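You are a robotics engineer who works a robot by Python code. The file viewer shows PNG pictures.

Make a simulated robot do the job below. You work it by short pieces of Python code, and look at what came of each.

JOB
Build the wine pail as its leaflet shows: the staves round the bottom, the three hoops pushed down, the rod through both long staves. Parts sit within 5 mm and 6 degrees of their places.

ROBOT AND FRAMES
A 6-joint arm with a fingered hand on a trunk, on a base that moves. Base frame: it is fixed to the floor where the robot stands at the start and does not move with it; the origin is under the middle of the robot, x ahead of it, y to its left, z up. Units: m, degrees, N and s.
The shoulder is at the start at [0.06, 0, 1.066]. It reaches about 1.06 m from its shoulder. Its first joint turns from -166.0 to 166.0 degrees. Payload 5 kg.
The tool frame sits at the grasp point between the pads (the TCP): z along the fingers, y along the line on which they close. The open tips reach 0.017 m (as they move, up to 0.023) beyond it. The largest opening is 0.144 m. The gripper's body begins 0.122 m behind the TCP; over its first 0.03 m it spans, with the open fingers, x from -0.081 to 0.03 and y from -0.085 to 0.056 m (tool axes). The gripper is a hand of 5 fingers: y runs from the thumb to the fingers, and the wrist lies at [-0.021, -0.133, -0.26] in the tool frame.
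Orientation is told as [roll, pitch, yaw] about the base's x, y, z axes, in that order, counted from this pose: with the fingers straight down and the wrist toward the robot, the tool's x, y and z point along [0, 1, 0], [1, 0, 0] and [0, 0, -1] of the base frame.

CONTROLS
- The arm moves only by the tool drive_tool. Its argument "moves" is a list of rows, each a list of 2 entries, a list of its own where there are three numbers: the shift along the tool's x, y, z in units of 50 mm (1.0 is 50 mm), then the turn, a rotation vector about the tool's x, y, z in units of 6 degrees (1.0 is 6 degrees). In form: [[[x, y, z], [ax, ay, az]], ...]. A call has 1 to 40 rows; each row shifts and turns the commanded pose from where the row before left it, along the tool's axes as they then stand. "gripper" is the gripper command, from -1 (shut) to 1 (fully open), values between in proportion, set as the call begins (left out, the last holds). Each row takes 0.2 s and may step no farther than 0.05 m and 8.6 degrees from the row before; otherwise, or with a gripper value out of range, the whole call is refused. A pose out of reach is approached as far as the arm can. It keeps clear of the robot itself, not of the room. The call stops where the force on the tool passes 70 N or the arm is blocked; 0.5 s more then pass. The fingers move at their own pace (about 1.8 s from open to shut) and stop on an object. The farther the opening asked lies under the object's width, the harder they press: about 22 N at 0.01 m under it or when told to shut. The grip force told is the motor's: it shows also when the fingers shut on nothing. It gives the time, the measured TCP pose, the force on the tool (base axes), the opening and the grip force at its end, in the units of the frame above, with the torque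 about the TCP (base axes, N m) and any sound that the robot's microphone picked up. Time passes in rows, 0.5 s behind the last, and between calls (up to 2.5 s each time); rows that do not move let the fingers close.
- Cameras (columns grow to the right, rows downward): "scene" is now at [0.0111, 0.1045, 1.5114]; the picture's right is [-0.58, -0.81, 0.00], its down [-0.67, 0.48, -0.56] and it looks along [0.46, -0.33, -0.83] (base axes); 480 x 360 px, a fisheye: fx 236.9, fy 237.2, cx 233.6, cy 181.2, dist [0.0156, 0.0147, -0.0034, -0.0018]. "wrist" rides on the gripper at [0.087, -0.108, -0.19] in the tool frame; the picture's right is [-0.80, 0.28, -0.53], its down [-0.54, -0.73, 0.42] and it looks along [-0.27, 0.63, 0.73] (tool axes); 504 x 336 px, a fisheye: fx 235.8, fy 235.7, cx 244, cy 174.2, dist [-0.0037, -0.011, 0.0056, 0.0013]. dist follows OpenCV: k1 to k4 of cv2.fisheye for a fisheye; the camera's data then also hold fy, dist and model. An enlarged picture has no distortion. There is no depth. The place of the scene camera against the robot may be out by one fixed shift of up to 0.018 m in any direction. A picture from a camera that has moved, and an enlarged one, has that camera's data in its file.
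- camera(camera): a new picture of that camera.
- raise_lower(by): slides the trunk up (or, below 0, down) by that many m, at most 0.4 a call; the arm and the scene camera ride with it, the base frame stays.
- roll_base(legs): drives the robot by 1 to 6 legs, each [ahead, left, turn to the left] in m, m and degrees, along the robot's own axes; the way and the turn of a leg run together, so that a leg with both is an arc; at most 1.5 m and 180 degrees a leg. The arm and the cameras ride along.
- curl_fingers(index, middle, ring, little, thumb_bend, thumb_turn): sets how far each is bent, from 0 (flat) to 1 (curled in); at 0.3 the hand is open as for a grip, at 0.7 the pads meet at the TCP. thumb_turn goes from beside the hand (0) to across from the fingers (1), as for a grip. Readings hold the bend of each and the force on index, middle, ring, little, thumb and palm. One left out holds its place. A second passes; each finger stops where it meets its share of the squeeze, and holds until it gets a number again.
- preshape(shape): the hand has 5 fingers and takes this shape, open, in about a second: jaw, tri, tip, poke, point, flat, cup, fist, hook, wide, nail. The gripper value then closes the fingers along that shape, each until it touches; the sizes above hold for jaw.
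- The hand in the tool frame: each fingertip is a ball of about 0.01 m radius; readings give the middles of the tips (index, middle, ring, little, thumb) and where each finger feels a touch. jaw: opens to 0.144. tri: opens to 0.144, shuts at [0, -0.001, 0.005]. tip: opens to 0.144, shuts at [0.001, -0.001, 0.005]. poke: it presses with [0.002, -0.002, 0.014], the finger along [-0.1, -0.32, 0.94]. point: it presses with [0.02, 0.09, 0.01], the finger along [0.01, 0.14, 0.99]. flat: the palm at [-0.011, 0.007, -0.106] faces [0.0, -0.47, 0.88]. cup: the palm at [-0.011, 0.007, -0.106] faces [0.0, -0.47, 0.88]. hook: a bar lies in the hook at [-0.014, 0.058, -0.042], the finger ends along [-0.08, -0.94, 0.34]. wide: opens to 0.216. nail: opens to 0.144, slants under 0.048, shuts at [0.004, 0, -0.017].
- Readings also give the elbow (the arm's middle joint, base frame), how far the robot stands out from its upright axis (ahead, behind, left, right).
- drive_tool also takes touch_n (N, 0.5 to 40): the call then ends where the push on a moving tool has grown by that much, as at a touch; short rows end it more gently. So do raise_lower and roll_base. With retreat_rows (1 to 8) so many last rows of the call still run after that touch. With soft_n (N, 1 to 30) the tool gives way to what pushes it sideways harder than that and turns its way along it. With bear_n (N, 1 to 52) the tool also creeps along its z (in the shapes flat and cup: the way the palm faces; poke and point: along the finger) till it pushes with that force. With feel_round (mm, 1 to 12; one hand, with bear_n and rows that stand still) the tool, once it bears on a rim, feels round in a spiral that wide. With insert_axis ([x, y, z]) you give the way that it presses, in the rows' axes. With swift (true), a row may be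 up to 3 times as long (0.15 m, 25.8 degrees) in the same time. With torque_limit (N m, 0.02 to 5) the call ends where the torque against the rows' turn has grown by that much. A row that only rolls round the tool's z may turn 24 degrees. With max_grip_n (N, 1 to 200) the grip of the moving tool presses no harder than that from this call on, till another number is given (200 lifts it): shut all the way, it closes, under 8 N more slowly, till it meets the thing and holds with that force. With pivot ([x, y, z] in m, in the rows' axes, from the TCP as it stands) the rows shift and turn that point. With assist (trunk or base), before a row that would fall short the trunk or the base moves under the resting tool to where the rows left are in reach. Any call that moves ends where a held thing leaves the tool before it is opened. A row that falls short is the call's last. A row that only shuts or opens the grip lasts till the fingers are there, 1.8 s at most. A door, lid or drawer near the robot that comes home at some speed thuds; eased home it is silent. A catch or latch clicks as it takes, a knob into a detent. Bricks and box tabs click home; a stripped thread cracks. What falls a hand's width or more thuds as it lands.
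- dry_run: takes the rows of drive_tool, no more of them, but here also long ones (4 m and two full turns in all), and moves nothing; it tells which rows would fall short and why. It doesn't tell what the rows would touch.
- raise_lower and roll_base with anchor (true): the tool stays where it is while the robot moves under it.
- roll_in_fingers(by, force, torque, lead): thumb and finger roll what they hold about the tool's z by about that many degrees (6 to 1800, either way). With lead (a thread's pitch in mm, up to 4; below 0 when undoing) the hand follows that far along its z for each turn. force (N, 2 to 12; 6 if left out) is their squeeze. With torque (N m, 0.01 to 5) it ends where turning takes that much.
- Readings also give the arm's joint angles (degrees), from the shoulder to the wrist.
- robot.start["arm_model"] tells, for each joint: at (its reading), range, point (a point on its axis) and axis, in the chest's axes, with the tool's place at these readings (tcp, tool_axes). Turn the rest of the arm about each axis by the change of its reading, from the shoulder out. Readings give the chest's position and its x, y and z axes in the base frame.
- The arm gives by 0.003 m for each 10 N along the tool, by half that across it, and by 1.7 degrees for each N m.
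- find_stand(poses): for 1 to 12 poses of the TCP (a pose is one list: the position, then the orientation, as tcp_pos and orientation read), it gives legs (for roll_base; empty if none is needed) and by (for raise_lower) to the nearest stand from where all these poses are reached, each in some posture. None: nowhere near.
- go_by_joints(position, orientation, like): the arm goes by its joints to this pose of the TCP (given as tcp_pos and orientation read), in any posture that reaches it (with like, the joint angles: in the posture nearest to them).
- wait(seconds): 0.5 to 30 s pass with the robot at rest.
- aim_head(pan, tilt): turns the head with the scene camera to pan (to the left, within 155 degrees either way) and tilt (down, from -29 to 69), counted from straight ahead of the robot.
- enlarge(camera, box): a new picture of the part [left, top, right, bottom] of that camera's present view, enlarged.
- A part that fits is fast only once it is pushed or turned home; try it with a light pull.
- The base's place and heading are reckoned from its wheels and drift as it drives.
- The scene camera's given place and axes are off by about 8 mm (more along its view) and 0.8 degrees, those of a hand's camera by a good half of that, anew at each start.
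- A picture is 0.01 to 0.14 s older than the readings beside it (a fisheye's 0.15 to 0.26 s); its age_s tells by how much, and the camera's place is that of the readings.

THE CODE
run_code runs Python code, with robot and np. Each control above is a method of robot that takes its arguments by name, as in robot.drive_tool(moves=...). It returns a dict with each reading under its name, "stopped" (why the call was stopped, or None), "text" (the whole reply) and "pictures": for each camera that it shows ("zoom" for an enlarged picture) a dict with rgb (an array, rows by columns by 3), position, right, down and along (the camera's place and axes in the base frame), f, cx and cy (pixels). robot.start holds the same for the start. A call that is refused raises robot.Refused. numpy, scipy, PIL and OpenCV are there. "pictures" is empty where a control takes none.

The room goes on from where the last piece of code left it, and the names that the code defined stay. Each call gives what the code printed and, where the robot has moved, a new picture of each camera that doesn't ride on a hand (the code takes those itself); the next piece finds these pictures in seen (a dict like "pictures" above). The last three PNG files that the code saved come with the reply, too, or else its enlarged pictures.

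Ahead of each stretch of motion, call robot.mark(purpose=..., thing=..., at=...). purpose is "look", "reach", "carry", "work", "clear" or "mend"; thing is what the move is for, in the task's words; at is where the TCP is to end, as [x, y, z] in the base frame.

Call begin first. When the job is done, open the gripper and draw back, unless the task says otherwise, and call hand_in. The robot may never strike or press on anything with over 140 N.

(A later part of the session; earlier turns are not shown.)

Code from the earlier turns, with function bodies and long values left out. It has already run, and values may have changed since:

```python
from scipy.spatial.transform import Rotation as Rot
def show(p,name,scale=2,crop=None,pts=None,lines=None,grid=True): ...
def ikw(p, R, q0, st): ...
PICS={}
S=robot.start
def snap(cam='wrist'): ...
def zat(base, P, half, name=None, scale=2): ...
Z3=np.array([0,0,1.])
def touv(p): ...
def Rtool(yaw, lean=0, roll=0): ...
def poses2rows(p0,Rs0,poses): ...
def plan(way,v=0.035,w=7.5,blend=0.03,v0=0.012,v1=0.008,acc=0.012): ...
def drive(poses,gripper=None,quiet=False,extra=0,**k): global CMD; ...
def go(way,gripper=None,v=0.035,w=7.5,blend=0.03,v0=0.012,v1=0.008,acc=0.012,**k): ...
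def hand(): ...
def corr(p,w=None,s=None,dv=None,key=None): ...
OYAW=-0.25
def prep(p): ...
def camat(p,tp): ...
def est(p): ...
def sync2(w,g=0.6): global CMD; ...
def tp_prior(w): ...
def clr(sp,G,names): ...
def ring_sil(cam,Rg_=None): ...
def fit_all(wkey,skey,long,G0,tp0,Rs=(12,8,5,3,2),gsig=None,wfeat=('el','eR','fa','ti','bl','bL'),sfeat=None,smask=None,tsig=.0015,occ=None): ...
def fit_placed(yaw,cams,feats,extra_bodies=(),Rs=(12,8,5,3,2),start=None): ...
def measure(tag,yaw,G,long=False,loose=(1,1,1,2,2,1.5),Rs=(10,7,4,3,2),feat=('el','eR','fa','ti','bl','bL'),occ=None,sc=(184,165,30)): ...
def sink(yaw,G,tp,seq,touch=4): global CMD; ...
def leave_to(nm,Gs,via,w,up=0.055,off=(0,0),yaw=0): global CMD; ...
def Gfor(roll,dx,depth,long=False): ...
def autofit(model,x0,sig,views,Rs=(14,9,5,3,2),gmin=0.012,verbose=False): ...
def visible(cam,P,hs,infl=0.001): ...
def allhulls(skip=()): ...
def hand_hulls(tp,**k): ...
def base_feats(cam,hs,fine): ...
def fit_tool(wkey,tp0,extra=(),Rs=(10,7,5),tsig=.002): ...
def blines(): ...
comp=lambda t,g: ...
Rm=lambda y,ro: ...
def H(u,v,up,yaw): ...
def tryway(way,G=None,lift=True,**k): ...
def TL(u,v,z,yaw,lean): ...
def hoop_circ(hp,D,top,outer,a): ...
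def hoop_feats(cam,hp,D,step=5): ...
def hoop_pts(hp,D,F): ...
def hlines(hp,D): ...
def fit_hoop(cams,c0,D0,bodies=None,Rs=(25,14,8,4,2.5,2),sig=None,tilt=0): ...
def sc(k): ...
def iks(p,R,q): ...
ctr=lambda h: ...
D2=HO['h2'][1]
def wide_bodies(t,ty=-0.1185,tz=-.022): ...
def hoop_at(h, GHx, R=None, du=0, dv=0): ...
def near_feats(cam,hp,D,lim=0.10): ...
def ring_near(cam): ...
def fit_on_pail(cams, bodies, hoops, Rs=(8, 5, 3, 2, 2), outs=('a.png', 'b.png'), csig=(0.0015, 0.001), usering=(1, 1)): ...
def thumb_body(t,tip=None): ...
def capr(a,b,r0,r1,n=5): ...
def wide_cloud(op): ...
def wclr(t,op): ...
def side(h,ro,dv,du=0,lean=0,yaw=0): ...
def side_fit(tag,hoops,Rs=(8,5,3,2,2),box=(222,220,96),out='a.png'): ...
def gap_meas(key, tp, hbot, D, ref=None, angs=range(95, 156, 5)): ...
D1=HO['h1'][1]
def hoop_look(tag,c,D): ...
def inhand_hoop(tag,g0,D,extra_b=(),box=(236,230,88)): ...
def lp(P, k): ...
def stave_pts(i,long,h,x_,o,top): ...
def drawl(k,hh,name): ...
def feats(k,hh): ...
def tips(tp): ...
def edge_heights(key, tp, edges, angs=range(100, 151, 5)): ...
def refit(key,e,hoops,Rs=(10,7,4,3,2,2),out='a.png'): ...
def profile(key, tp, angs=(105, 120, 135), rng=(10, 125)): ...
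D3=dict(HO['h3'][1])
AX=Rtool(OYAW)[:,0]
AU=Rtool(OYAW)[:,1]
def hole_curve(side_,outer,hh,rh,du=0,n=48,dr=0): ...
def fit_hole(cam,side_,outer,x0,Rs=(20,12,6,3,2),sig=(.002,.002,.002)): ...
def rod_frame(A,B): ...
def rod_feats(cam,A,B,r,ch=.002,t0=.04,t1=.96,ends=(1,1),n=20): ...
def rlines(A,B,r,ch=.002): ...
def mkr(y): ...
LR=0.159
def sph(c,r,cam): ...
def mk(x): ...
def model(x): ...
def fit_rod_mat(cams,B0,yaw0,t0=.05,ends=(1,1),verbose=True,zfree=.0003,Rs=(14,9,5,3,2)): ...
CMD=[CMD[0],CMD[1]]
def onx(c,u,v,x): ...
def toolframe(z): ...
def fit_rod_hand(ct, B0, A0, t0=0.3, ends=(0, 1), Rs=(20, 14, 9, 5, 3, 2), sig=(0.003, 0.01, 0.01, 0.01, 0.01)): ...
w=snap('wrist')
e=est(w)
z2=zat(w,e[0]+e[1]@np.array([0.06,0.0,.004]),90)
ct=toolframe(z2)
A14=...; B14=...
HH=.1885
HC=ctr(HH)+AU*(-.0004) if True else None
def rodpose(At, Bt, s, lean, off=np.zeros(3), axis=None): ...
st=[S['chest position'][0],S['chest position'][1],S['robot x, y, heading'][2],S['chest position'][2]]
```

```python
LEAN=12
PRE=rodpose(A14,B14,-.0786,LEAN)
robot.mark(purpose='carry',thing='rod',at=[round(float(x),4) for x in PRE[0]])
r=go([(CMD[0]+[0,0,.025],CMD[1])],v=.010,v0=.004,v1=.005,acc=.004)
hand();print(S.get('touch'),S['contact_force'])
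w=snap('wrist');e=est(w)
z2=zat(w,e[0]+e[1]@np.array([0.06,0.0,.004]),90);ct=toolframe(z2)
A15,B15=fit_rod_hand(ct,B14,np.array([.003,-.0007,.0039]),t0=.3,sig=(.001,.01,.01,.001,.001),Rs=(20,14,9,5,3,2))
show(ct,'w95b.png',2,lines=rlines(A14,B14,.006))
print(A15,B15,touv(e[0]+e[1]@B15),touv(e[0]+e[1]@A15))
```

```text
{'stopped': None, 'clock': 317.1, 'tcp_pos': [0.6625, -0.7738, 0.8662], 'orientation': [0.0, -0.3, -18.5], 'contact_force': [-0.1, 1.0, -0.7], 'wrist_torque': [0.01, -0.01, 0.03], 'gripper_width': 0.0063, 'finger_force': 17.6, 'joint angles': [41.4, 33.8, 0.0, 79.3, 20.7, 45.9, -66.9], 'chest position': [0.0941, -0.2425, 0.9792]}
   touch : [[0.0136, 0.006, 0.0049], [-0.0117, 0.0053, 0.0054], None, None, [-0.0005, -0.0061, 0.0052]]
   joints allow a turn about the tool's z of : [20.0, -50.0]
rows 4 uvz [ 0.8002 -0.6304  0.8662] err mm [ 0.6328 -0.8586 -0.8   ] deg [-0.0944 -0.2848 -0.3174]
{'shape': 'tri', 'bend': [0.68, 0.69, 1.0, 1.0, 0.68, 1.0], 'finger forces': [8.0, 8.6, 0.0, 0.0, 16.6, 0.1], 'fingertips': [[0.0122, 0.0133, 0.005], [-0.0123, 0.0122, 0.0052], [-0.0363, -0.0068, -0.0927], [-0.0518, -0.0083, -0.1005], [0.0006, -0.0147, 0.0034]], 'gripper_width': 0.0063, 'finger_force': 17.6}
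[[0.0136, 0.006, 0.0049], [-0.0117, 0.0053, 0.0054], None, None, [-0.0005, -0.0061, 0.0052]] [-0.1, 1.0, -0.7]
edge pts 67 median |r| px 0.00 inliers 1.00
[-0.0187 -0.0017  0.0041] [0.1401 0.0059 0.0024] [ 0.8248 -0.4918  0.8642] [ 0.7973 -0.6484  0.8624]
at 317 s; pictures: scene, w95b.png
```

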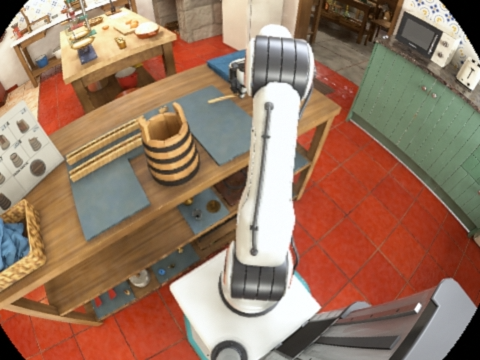

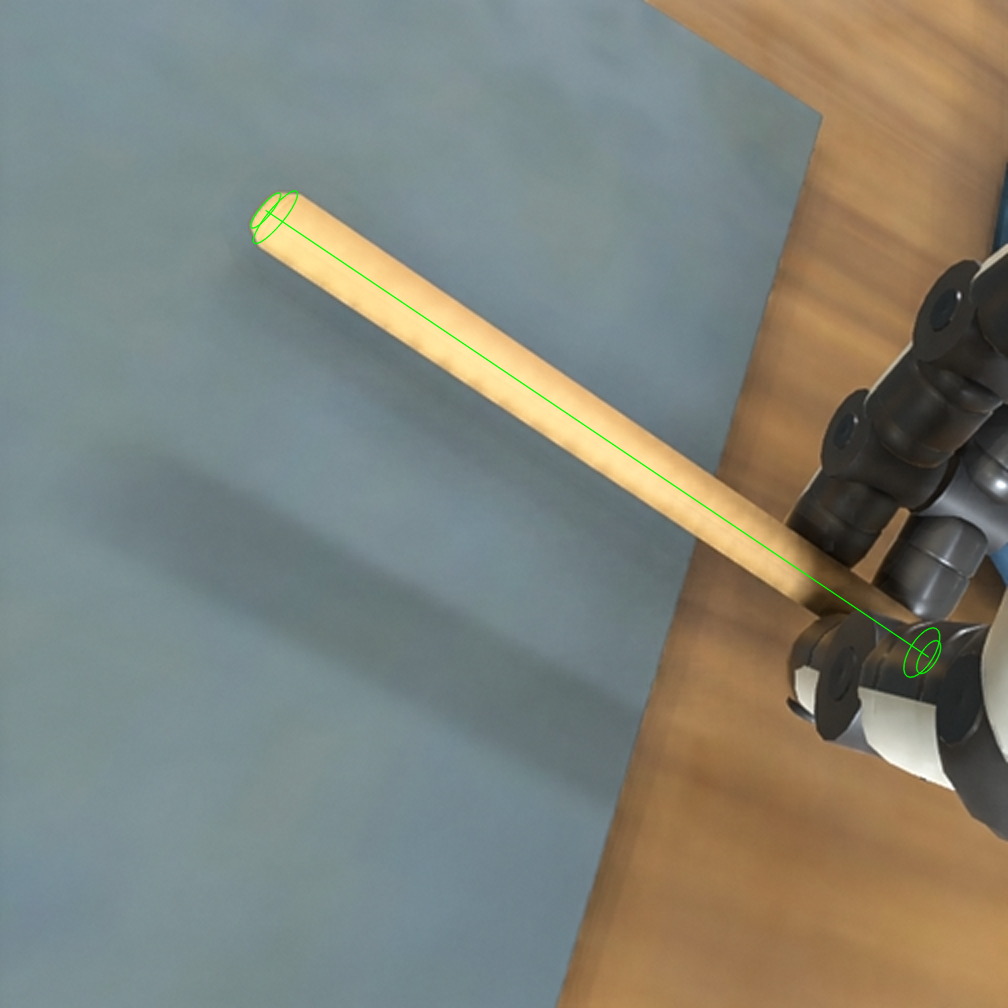

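```python
sync2(w)
PRE=rodpose(A15,B15,-.0836,LEAN)
robot.mark(purpose='carry',thing='rod',at=[round(float(x),4) for x in PRE[0]])
r=go([(CMD[0]+[0,0,.03],CMD[1]),rodpose(A15,B15,-.135,LEAN),PRE],v=.028,v0=.008,v1=.005,acc=.006,blend=.03)
hand();print(S.get('touch'),S['contact_force'])
w=snap('wrist');e=est(w)
z2=zat(w,e[0]+e[1]@np.array([0.06,0.0,.004]),90);ct=toolframe(z2)
show(ct,'w96b.png',2,lines=rlines(A15,B15,.006))
cw=camat(corr(w),e)
show(cw,'w96.png',2,lines=[hole_curve(-1,True,HH,.007,-.0004),hole_curve(1,False,HH,.007,-.0004)])
```

```text
{'stopped': None, 'clock': 320.5, 'tcp_pos': [0.5468, -0.5884, 1.0192], 'orientation': [-0.1, 12.0, -8.7], 'contact_force': [1.2, -0.4, -0.2], 'wrist_torque': [0.02, -0.03, 0.0], 'gripper_width': 0.0064, 'finger_force': 17.6, 'joint angles': [35.9, 2.6, 0.0, 96.8, -2.8, 72.5, -64.6], 'chest position': [0.0936, -0.2431, 0.9801]}
   touch : [[0.0131, 0.0057, 0.0049], [-0.0126, 0.0049, 0.0054], None, None, [0.0, -0.0062, 0.0049]]
   joints allow a turn about the tool's z of : [150.0, -80.0]
rows 15 uvz [ 0.6507 -0.471   1.0192] err mm [-1.7866 -0.4364  0.6916] deg [-0.0652  0.0092 -0.0071]
{'shape': 'tri', 'bend': [0.68, 0.69, 1.0, 1.0, 0.68, 1.0], 'finger forces': [8.0, 8.6, 0.1, 0.1, 16.6, 0.0], 'fingertips': [[0.0122, 0.0133, 0.005], [-0.0123, 0.0122, 0.0052], [-0.0363, -0.0068, -0.0927], [-0.0518, -0.0083, -0.1005], [0.0006, -0.0147, 0.0034]], 'gripper_width': 0.0064, 'finger_force': 17.6}
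[[0.0131, 0.0057, 0.0049], [-0.0126, 0.0049, 0.0054], None, None, [0.0, -0.0062, 0.0049]] [1.2, -0.4, -0.2]
at 320 s; pictures: scene, w96b.png, w96.png
```

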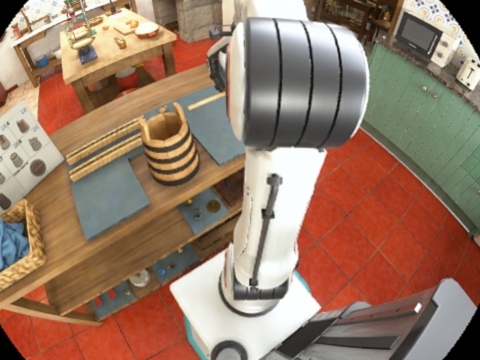

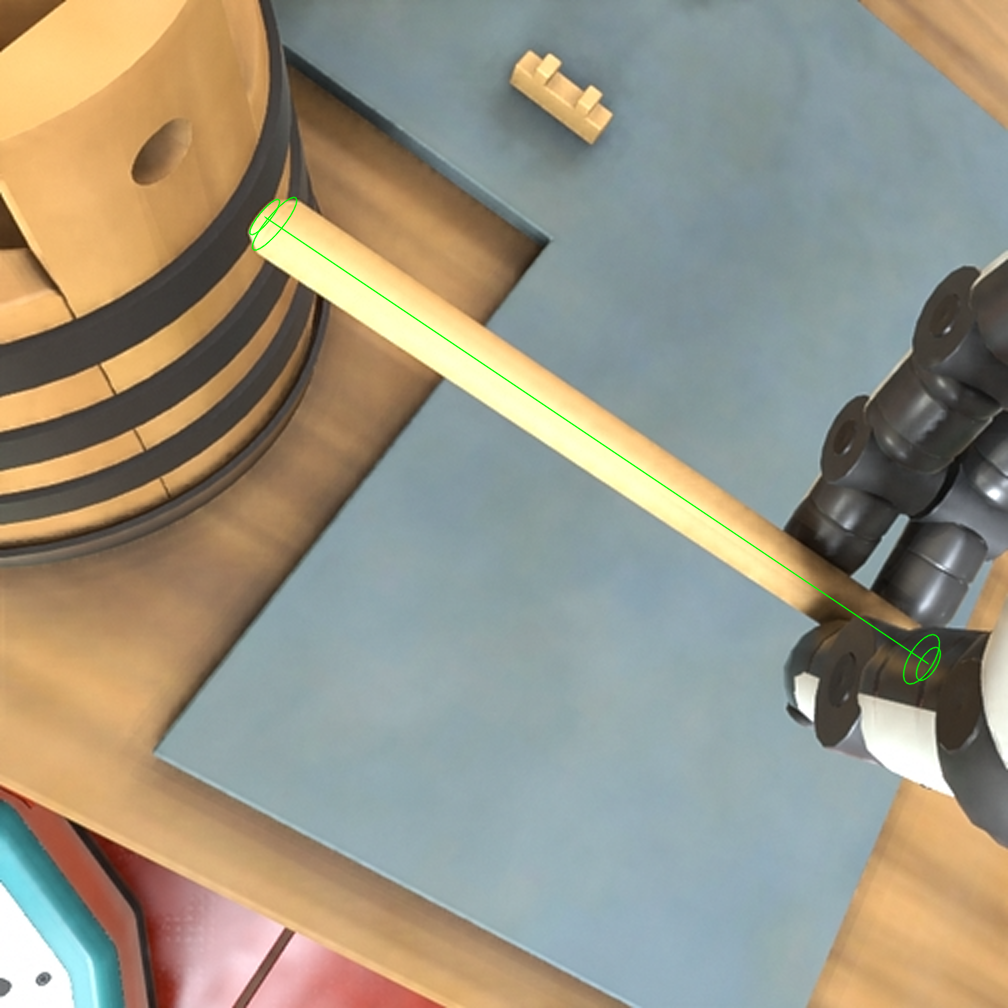

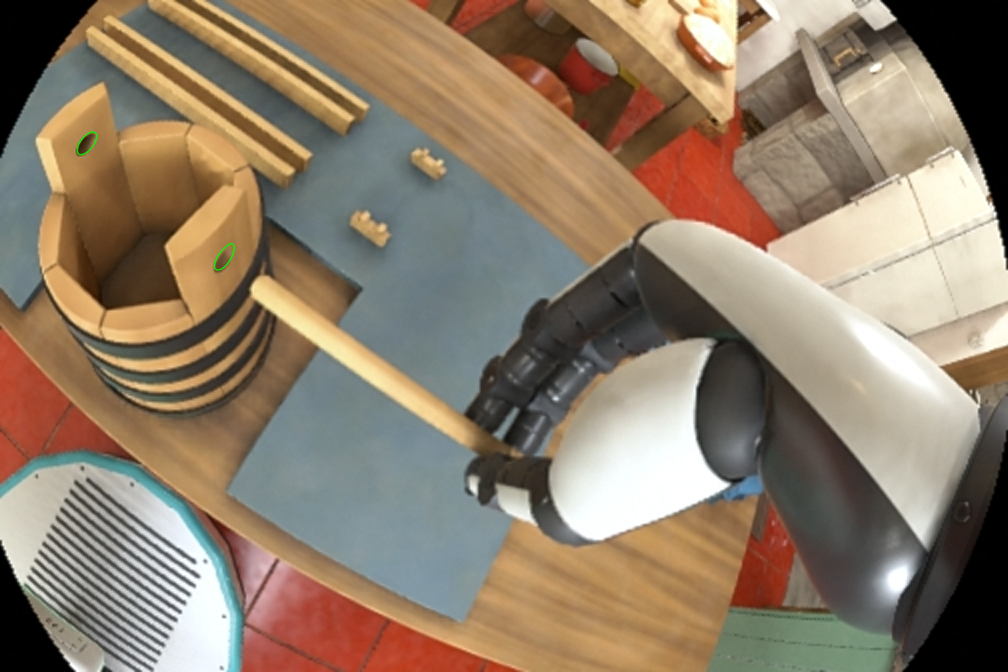

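```python
s_=snap('scene')
PICS['s97']=zat(s_,HC-AX*.06+[0,0,-.03],52)
PICS['s97b']=zat(s_,HC-AX*.12,34)
zp=zat(w,ctr(.13),75);cp=camat(corr(zp),e)
zh=zat(w,HC-AX*.0636,28);chh=camat(corr(zh),e)
zh2=zat(w,HC+AX*.0488,24);chh2=camat(corr(zh2),e)
AWd,BWd=e[0]+e[1]@A15,e[0]+e[1]@B15
Lh=[hole_curve(-1,True,HH,.007,-.0004),hole_curve(1,False,HH,.007,-.0004),hole_curve(-1,False,HH,.007,-.0004)]
show(sc('s97'),'s97.png',2,lines=rlines(AWd,BWd,.006)+Lh)
show(chh,'w97h.png',2,lines=rlines(AWd,BWd,.006)+Lh)
show(chh2,'w97i.png',2,lines=Lh)
def rel(P):q=P-HC;return (np.array([q@AU,q@AX,q[2]])*1000).round(2)
print(rel(AWd),rel(BWd))
```

```text
[  -1.34 -243.63    1.67] [ -1.27 -84.63   1.56]
at 320 s; pictures: s97.png, w97h.png, w97i.png
```

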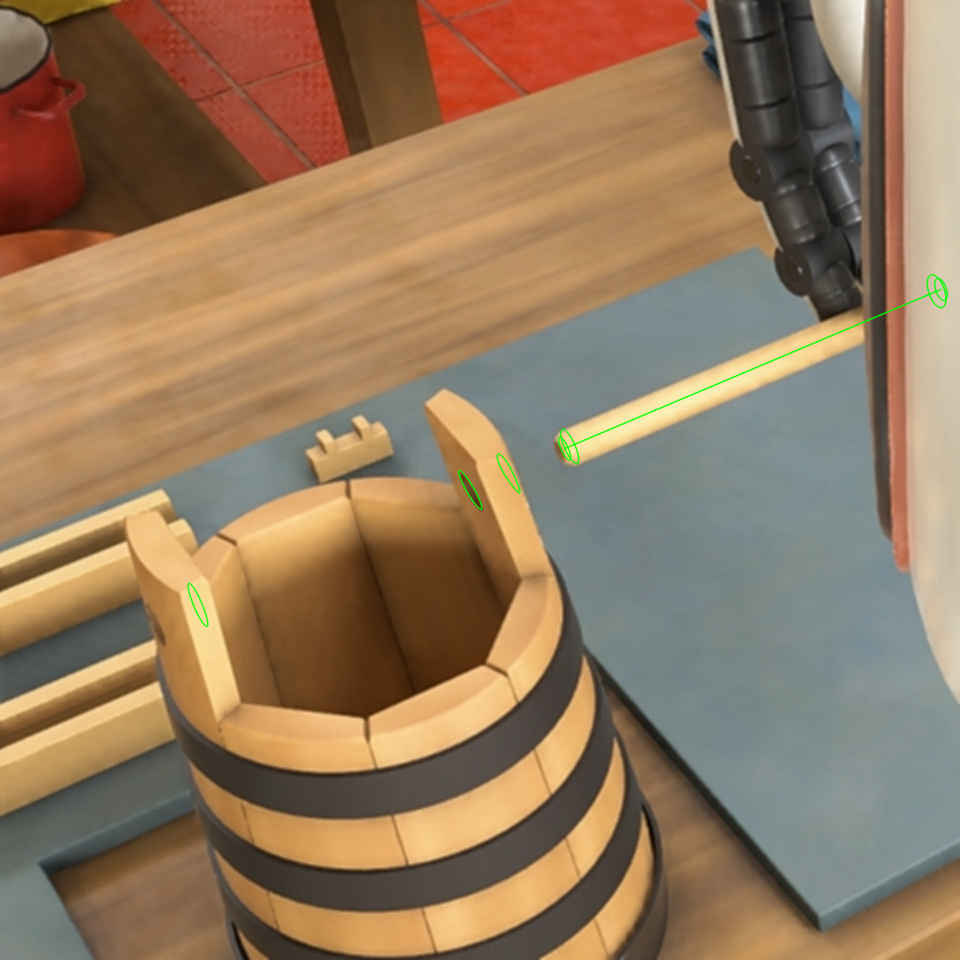

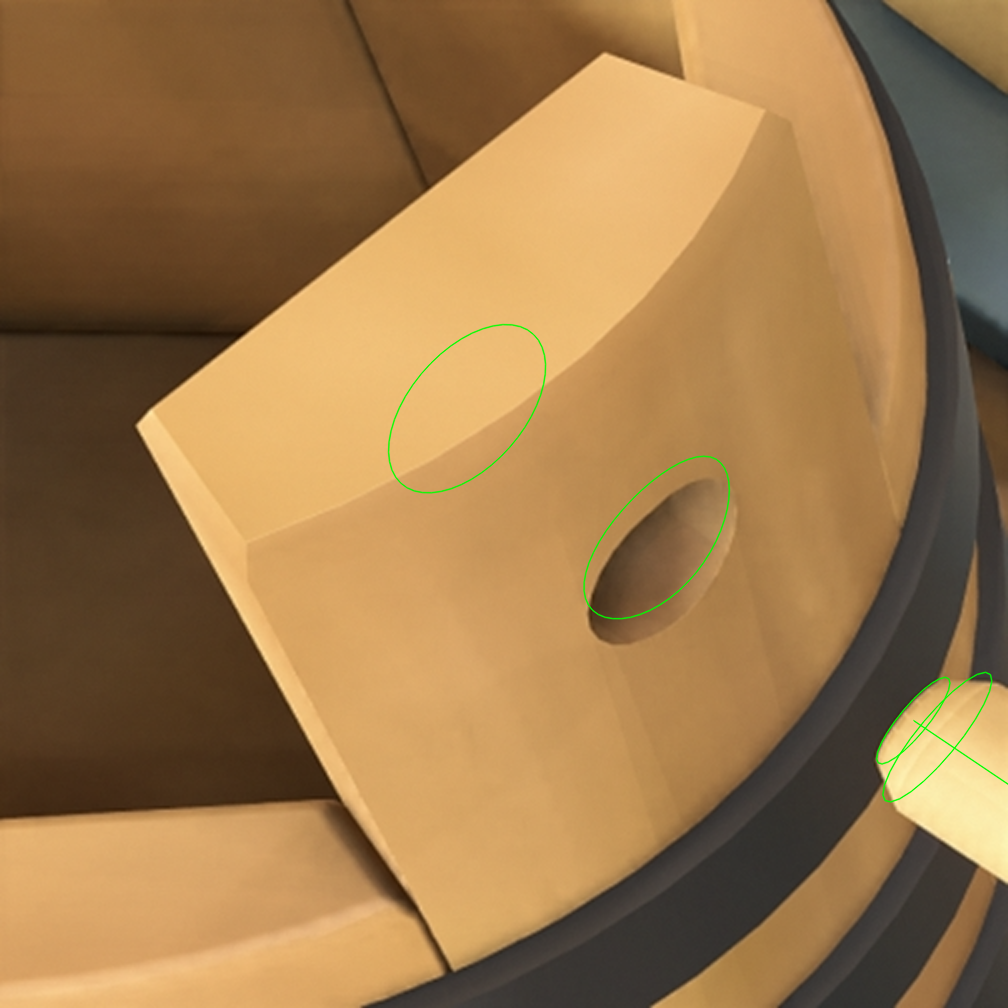

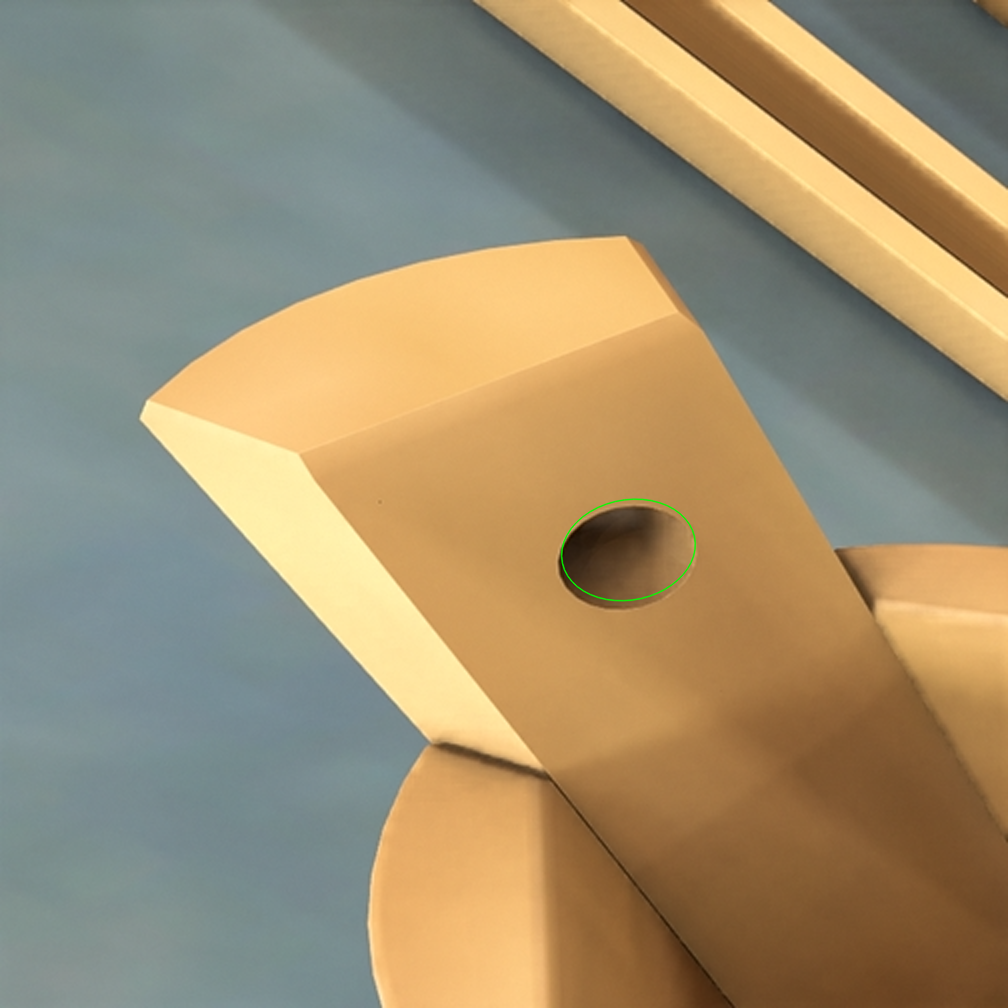

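```python
HOOPS=[(.0497,D2),(.0925,D1),(.135,D3)]
def rod_body(A,B,r=.008):
    return np.concatenate(rlines(A,B,r,ch=0)[:4])
cs,hs,xx=fit_on_pail([cp,sc('s97')],[[rod_body(AWd,BWd)],[rod_body(AWd,BWd)]],HOOPS,outs=('a.png','b.png'),csig=(.002,.001))
def sh(c,d):q=dict(c);q['position']=c['position']+d;return q
dw,ds=xx[:3],xx[3:6]
x1=fit_hole(sh(chh,dw),-1,True,[HH,.007,-.0004,0][:3])
x2=fit_hole(sh(chh2,dw),1,False,[HH,.007,-.0004])
x3=fit_hole(sh(sc('s97'),ds),-1,False,[HH,.007,-.0004],Rs=(4,3,2))
print(rel(AWd+dw),rel(BWd+dw))
```

```text
edge pts 503 median |r| px 0.24 inliers 0.98
cam shifts [array([ 1.8,  0.9, -0.1]), array([0.5, 0. , 0.3])]
hoop: off [-0.1  0.2] top at h 68.9 far side up 0.7 deg, left side up 0.0 deg
hoop: off [-0.1 -0. ] top at h 111.4 far side up 0.6 deg, left side up -0.1 deg
hoop: off [ 0.1 -0.1] top at h 153.4 far side up 0.5 deg, left side up 0.2 deg
edge pts 48 median |r| px 0.46 inliers 0.96
[187.2    7.22   0.52]
edge pts 48 median |r| px 0.23 inliers 1.00
[188.49   7.15   0.46]
edge pts 48 median |r| px 0.01 inliers 1.00
[188.23   6.7   -0.18]
[   0.42 -242.74    1.52] [  0.49 -83.74   1.41]
at 320 s; pictures: a.png, b.png
```

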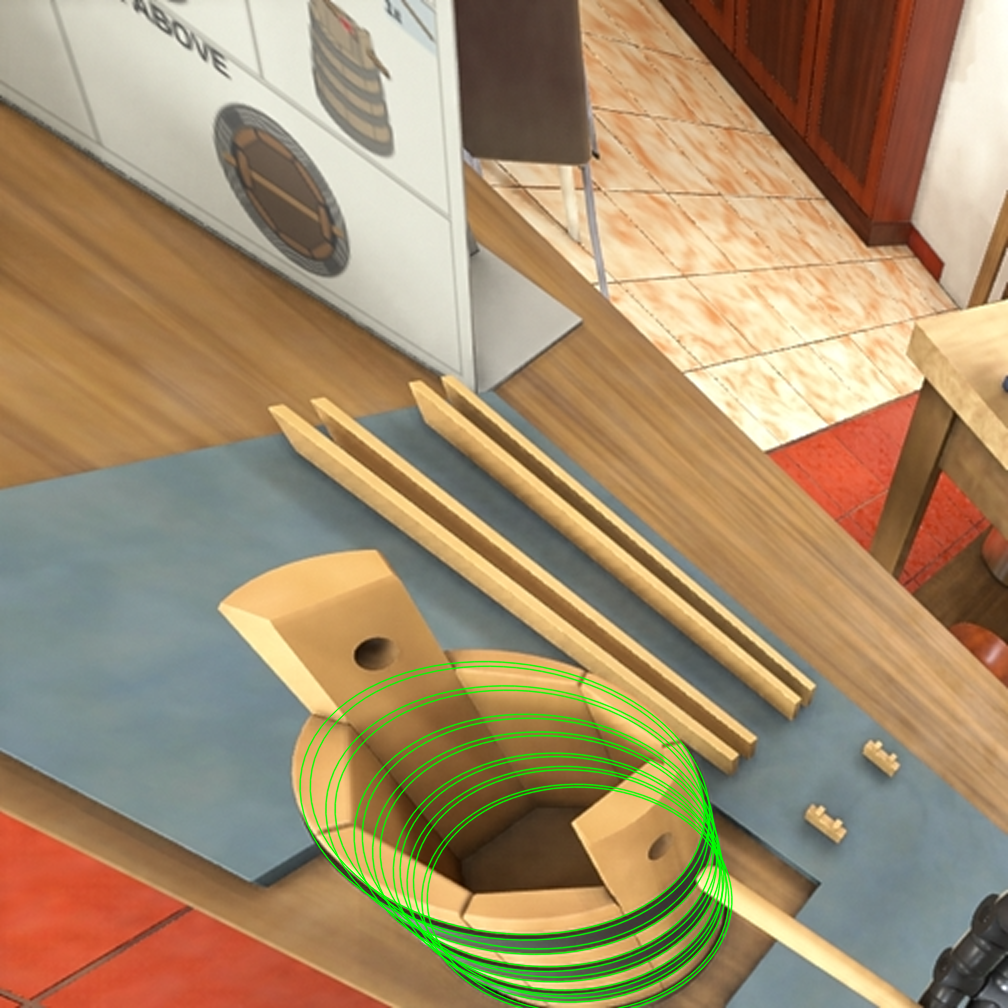

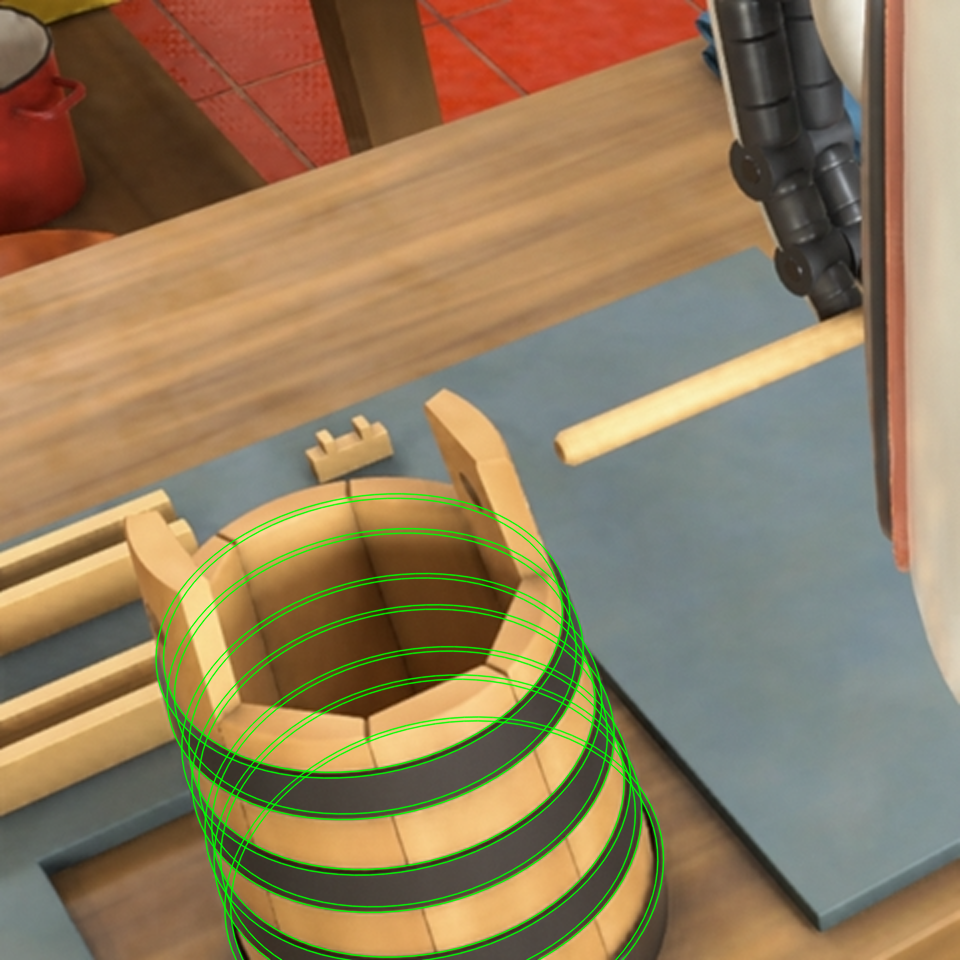

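```python
def fit_rod_stereo(cams,A0,B0,ranges,ends,Rs=(8,5,3,2,2),sig=(.003,.003,.003,.003,.003)):
    imgs=[prep(c) for c in cams]
    def ab(x):
        Bq=B0+x[0]*AU+x[1]*AX+x[2]*Z3;Aq=A0+x[3]*AU+x[1]*AX+x[4]*Z3;d=(Bq-Aq)/np.linalg.norm(Bq-Aq);return Bq-d*LR,Bq
    def model(x):
        A_,B_=ab(x);out=[]
        for c,rg,en in zip(cams,ranges,ends):
            P,T=rod_feats(c,A_,B_,.006,t0=rg[0],t1=rg[1],ends=en,n=30);out.append((c,P,T,np.ones(len(P),bool)))
        return out
    x,_=autofit(model,np.zeros(5),np.array(sig),imgs,Rs=Rs,verbose=True)
    return ab(x)
cwz=sh(camat(corr(z2),e),dw)
for key in ('s97','s97b'):
    As,Bs=fit_rod_stereo([cwz,sh(sc(key),ds)],AWd+dw,BWd+dw,[(.3,.96),(.25,.96)],[(0,1),(0,1)])
    print(key,rel(As),rel(Bs))
show(sh(sc('s97b'),ds),'a.png',2,lines=rlines(As,Bs,.006)+Lh)
print(rel(cwz['position']),rel(sc('s97')['position']))
```

```text
edge pts 134 median |r| px 0.01 inliers 1.00
s97 [   1.06 -242.35   -0.21] [  0.69 -83.35   0.26]
edge pts 134 median |r| px 0.04 inliers 1.00
s97b [   1.36 -242.35   -0.82] [  0.75 -83.36  -0.08]
[ -67.99 -135.49  205.78] [-510.57  122.89  411.74]
at 320 s; pictures: a.png
```

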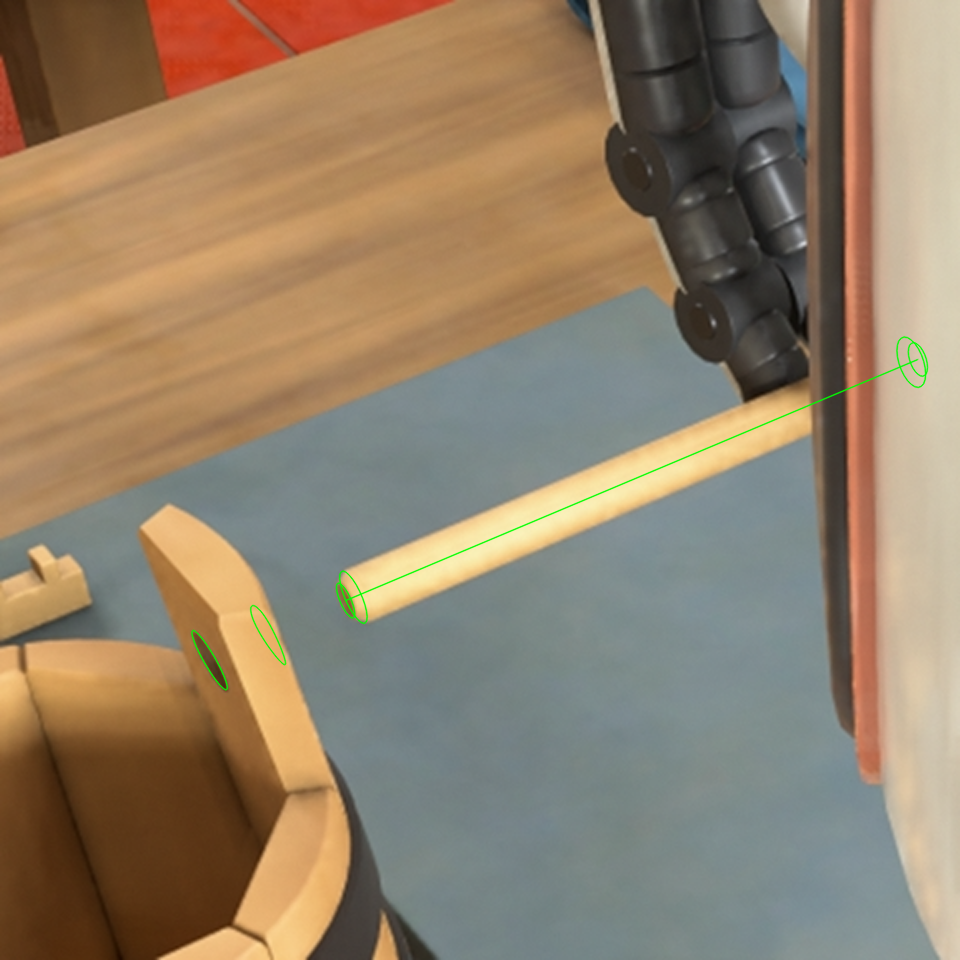

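```python
FIN=rodpose(A15,B15,.056,LEAN)
robot.mark(purpose='work',thing='rod',at=[round(float(x),4) for x in FIN[0]])
stp=np.cumsum([.003,.004,.004,.003,.002,.0015])
P_=[(CMD[0]+AX*s+Z3*(-.0005)*min(1,s/.008),CMD[1]) for s in stp]
r=drive(P_,touch_n=2)
print(S['contact_force'],S['finger forces'])
def measure(tag,rg_w,rg_s,ends=((0,1),(0,1)),showit=True):
    global w,e,dw,ds,As,Bs,cwz,csz
    w=snap('wrist');e=est(w);s_=snap('scene')
    Aw,Bw=e[0]+e[1]@A15+dw,e[0]+e[1]@B15+dw
    PICS['s'+tag]=zat(s_,HC-AX*.03+[0,0,-.04],48)
    zp=zat(w,ctr(.15)-AX*.03,95);cp=camat(corr(zp),e)
    cs,hs,xx=fit_on_pail([cp,sc('s'+tag)],[[rod_body(Aw,Bw)],[rod_body(Aw,Bw)]],HOOPS,outs=('a0.png','b0.png'),csig=(.002,.001))
    dw,ds=xx[:3],xx[3:6]
    Aw,Bw=e[0]+e[1]@A15+dw,e[0]+e[1]@B15+dw
    z2=zat(w,e[0]+e[1]@np.array([0.075,0.0,.004]),90);cwz=sh(camat(corr(z2),e),dw);csz=sh(sc('s'+tag),ds)
    As,Bs=fit_rod_stereo([cwz,csz],Aw,Bw,[rg_w,rg_s],ends)
    print('model',rel(Aw),rel(Bw));print('stereo',rel(As),rel(Bs))
    if showit:
        show(cwz,'a.png',2,lines=rlines(As,Bs,.006)+Lh);show(csz,'b.png',2,lines=rlines(As,Bs,.006)+Lh)
measure('98',(.3,.96),(.35,.9),ends=((0,1),(0,0)))
zh=zat(w,HC-AX*.0636,24);show(sh(camat(corr(zh),e),dw),'c.png',2)
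```

```text
{'stopped': None, 'clock': 322.1, 'tcp_pos': [0.5506, -0.5711, 1.0184], 'orientation': [-0.1, 12.0, -8.7], 'contact_force': [0.0, -0.2, -0.4], 'wrist_torque': [0.01, 0.02, 0.05], 'gripper_width': 0.0064, 'finger_force': 17.6, 'joint angles': [34.1, 0.7, 0.0, 99.1, -3.0, 71.5, -62.4], 'chest position': [0.0936, -0.243, 0.9801]}
   touch : [[0.013, 0.0058, 0.0049], [-0.012, 0.0044, 0.0047], None, None, [-0.0002, -0.0063, 0.0049]]
   joints allow a turn about the tool's z of : [150.0, -80.0]
rows 6 uvz [ 0.651  -0.4533  1.0184] err mm [-1.4606 -0.2881  0.3916] deg [-0.0652  0.0092 -0.0071]
[0.0, -0.2, -0.4] [8.0, 8.6, 0.0, 0.1, 16.6, 0.0]
edge pts 512 median |r| px 0.24 inliers 0.98
cam shifts [array([1.6, 0.7, 0.2]), array([0.7, 0. , 0.1])]
hoop: off [-0.   0.1] top at h 68.0 far side up 0.4 deg, left side up 0.1 deg
hoop: off [-0.1  0. ] top at h 110.6 far side up 0.4 deg, left side up 0.0 deg
hoop: off [-0.  -0.1] top at h 153.1 far side up 0.4 deg, left side up 0.1 deg
edge pts 127 median |r| px 0.00 inliers 1.00
model [  -1.24 -224.74    0.51] [ -1.19 -65.74   0.31]
stereo [  -0.39 -224.36   -1.85] [ -0.82 -65.37  -1.43]
at 322 s; pictures: scene, a.png, b.png, c.png
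```

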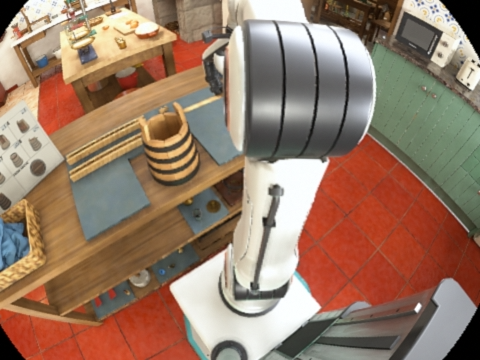

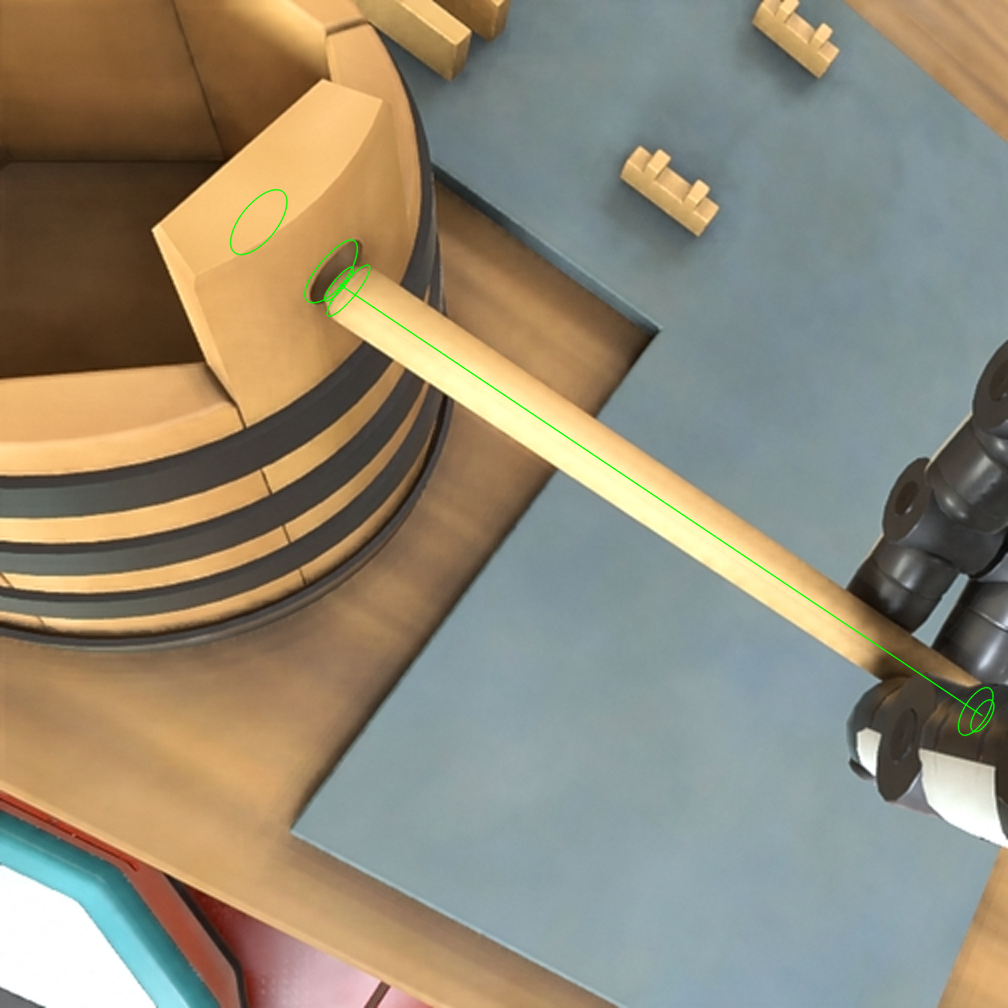

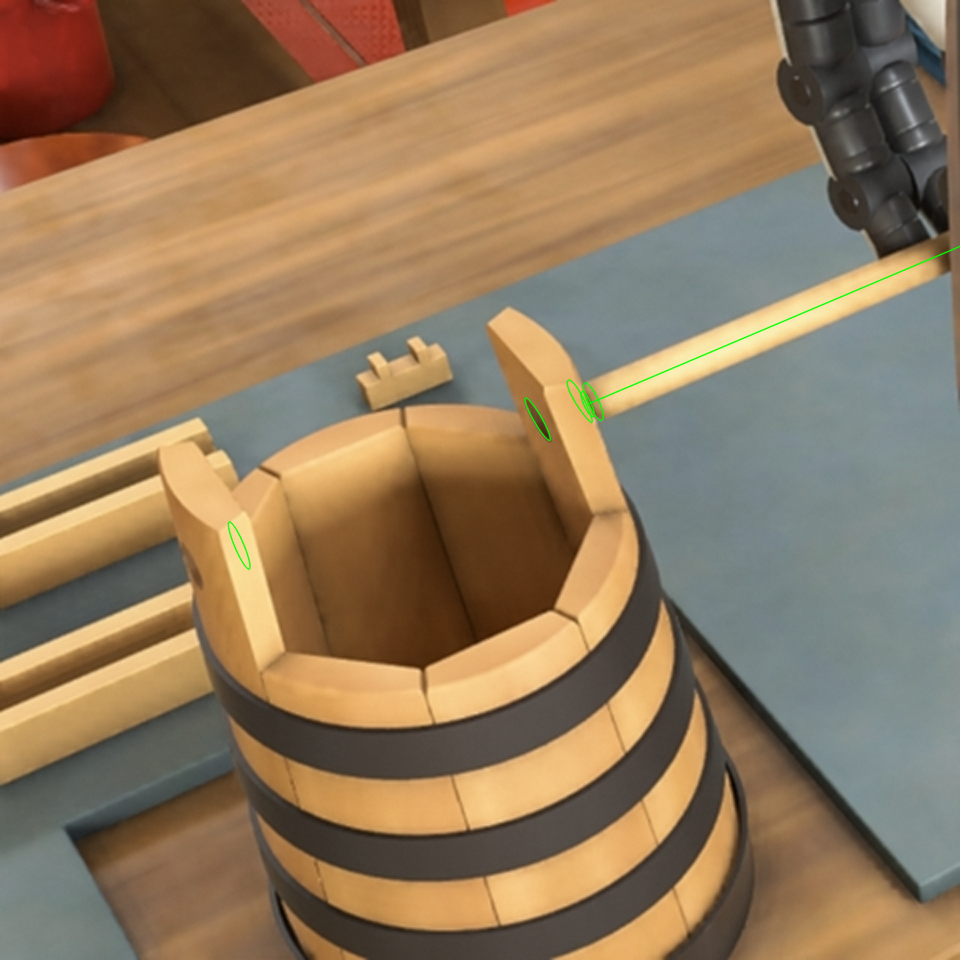

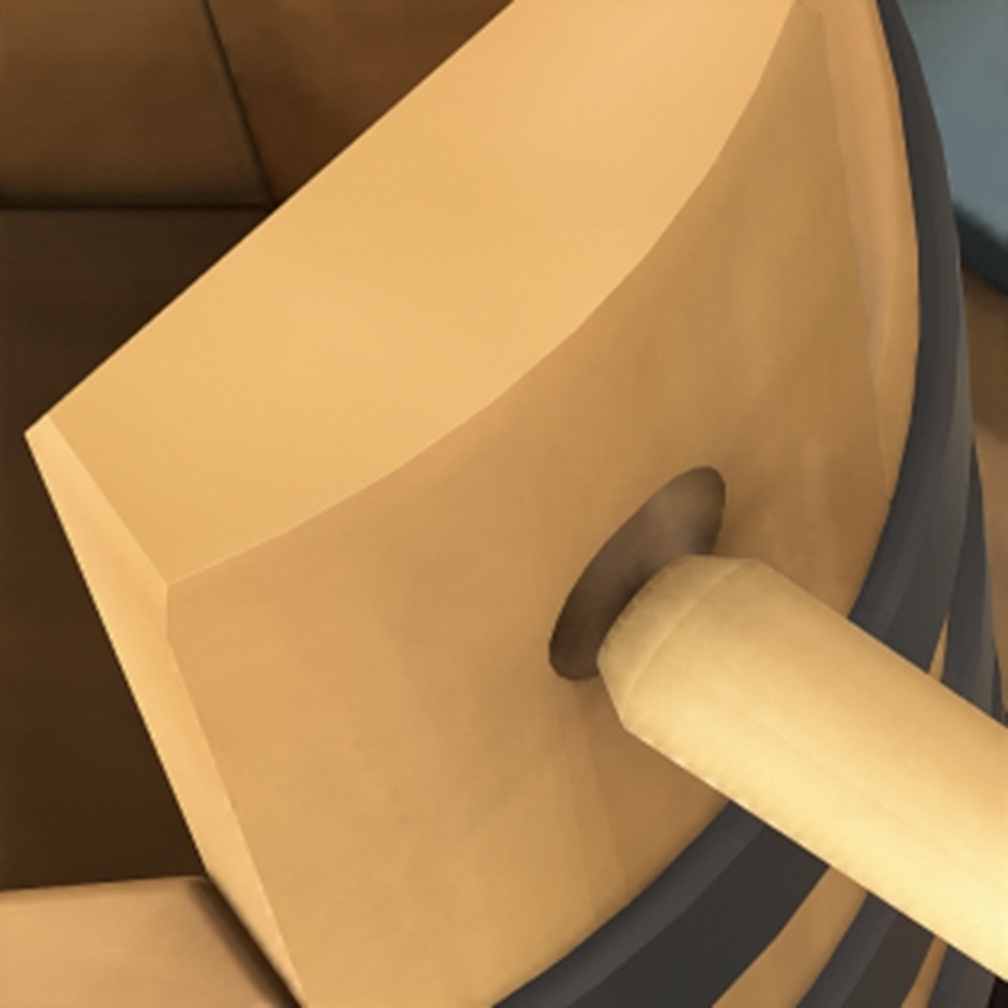

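```python
cor=AU*.0015+Z3*.0009
stp=np.cumsum([.0003,.001,.0015,.0015,.002,.003,.004,.005,.005,.005,.005,.004])
P_=[(CMD[0]+AX*s+cor*min(1,(i+1)/1.5),CMD[1]) for i,s in enumerate(stp)]
r=drive(P_,touch_n=2)
print(S['contact_force'],S['finger forces'],S['fingertips'])
measure('99',(.3,.7),(.2,.7),ends=((0,1),(0,1)))
```

```text
{'stopped': None, 'clock': 325.0, 'tcp_pos': [0.5599, -0.5326, 1.019], 'orientation': [-0.1, 12.0, -8.7], 'contact_force': [-0.2, 0.5, 0.4], 'wrist_torque': [0.0, 0.0, 0.0], 'gripper_width': 0.0059, 'finger_force': 18.1, 'joint angles': [29.7, -2.2, 0.0, 102.3, -4.0, 69.6, -57.1], 'chest position': [0.0936, -0.2429, 0.9801]}
   touch : [[0.0132, 0.0057, 0.005], [-0.0128, 0.0047, 0.0051], None, None, [-0.0002, -0.0064, 0.0048]]
   joints allow a turn about the tool's z of : [140.0, -80.0]
rows 12 uvz [ 0.6527 -0.4137  1.019 ] err mm [-1.0353  1.952   0.0916] deg [-0.0652  0.0092 -0.0071]
[-0.2, 0.5, 0.4] [8.1, 8.1, 0.0, 0.0, 16.3, 0.0] [[0.0122, 0.0133, 0.005], [-0.0133, 0.0132, 0.0062], [-0.0354, -0.006, -0.093], [-0.0518, -0.0083, -0.1005], [0.0006, -0.014, 0.0043]]
edge pts 490 median |r| px 0.23 inliers 0.99
cam shifts [array([ 1.7,  0.4, -0.2]), array([ 0.8, -0.1,  0.3])]
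hoop: off [-0.1  0.1] top at h 68.2 far side up 0.4 deg, left side up -0.0 deg
hoop: off [-0.  0.] top at h 110.7 far side up 0.4 deg, left side up 0.0 deg
hoop: off [-0. -0.] top at h 153.2 far side up 0.2 deg, left side up 0.1 deg
edge pts 130 median |r| px 0.00 inliers 1.00
model [   1.79 -185.71    0.35] [  1.86 -26.71   0.1 ]
stereo [   2.5  -185.66   -1.35] [  1.4  -26.68   0.82]
at 325 s; pictures: scene, b0.png, a.png, b.png
```

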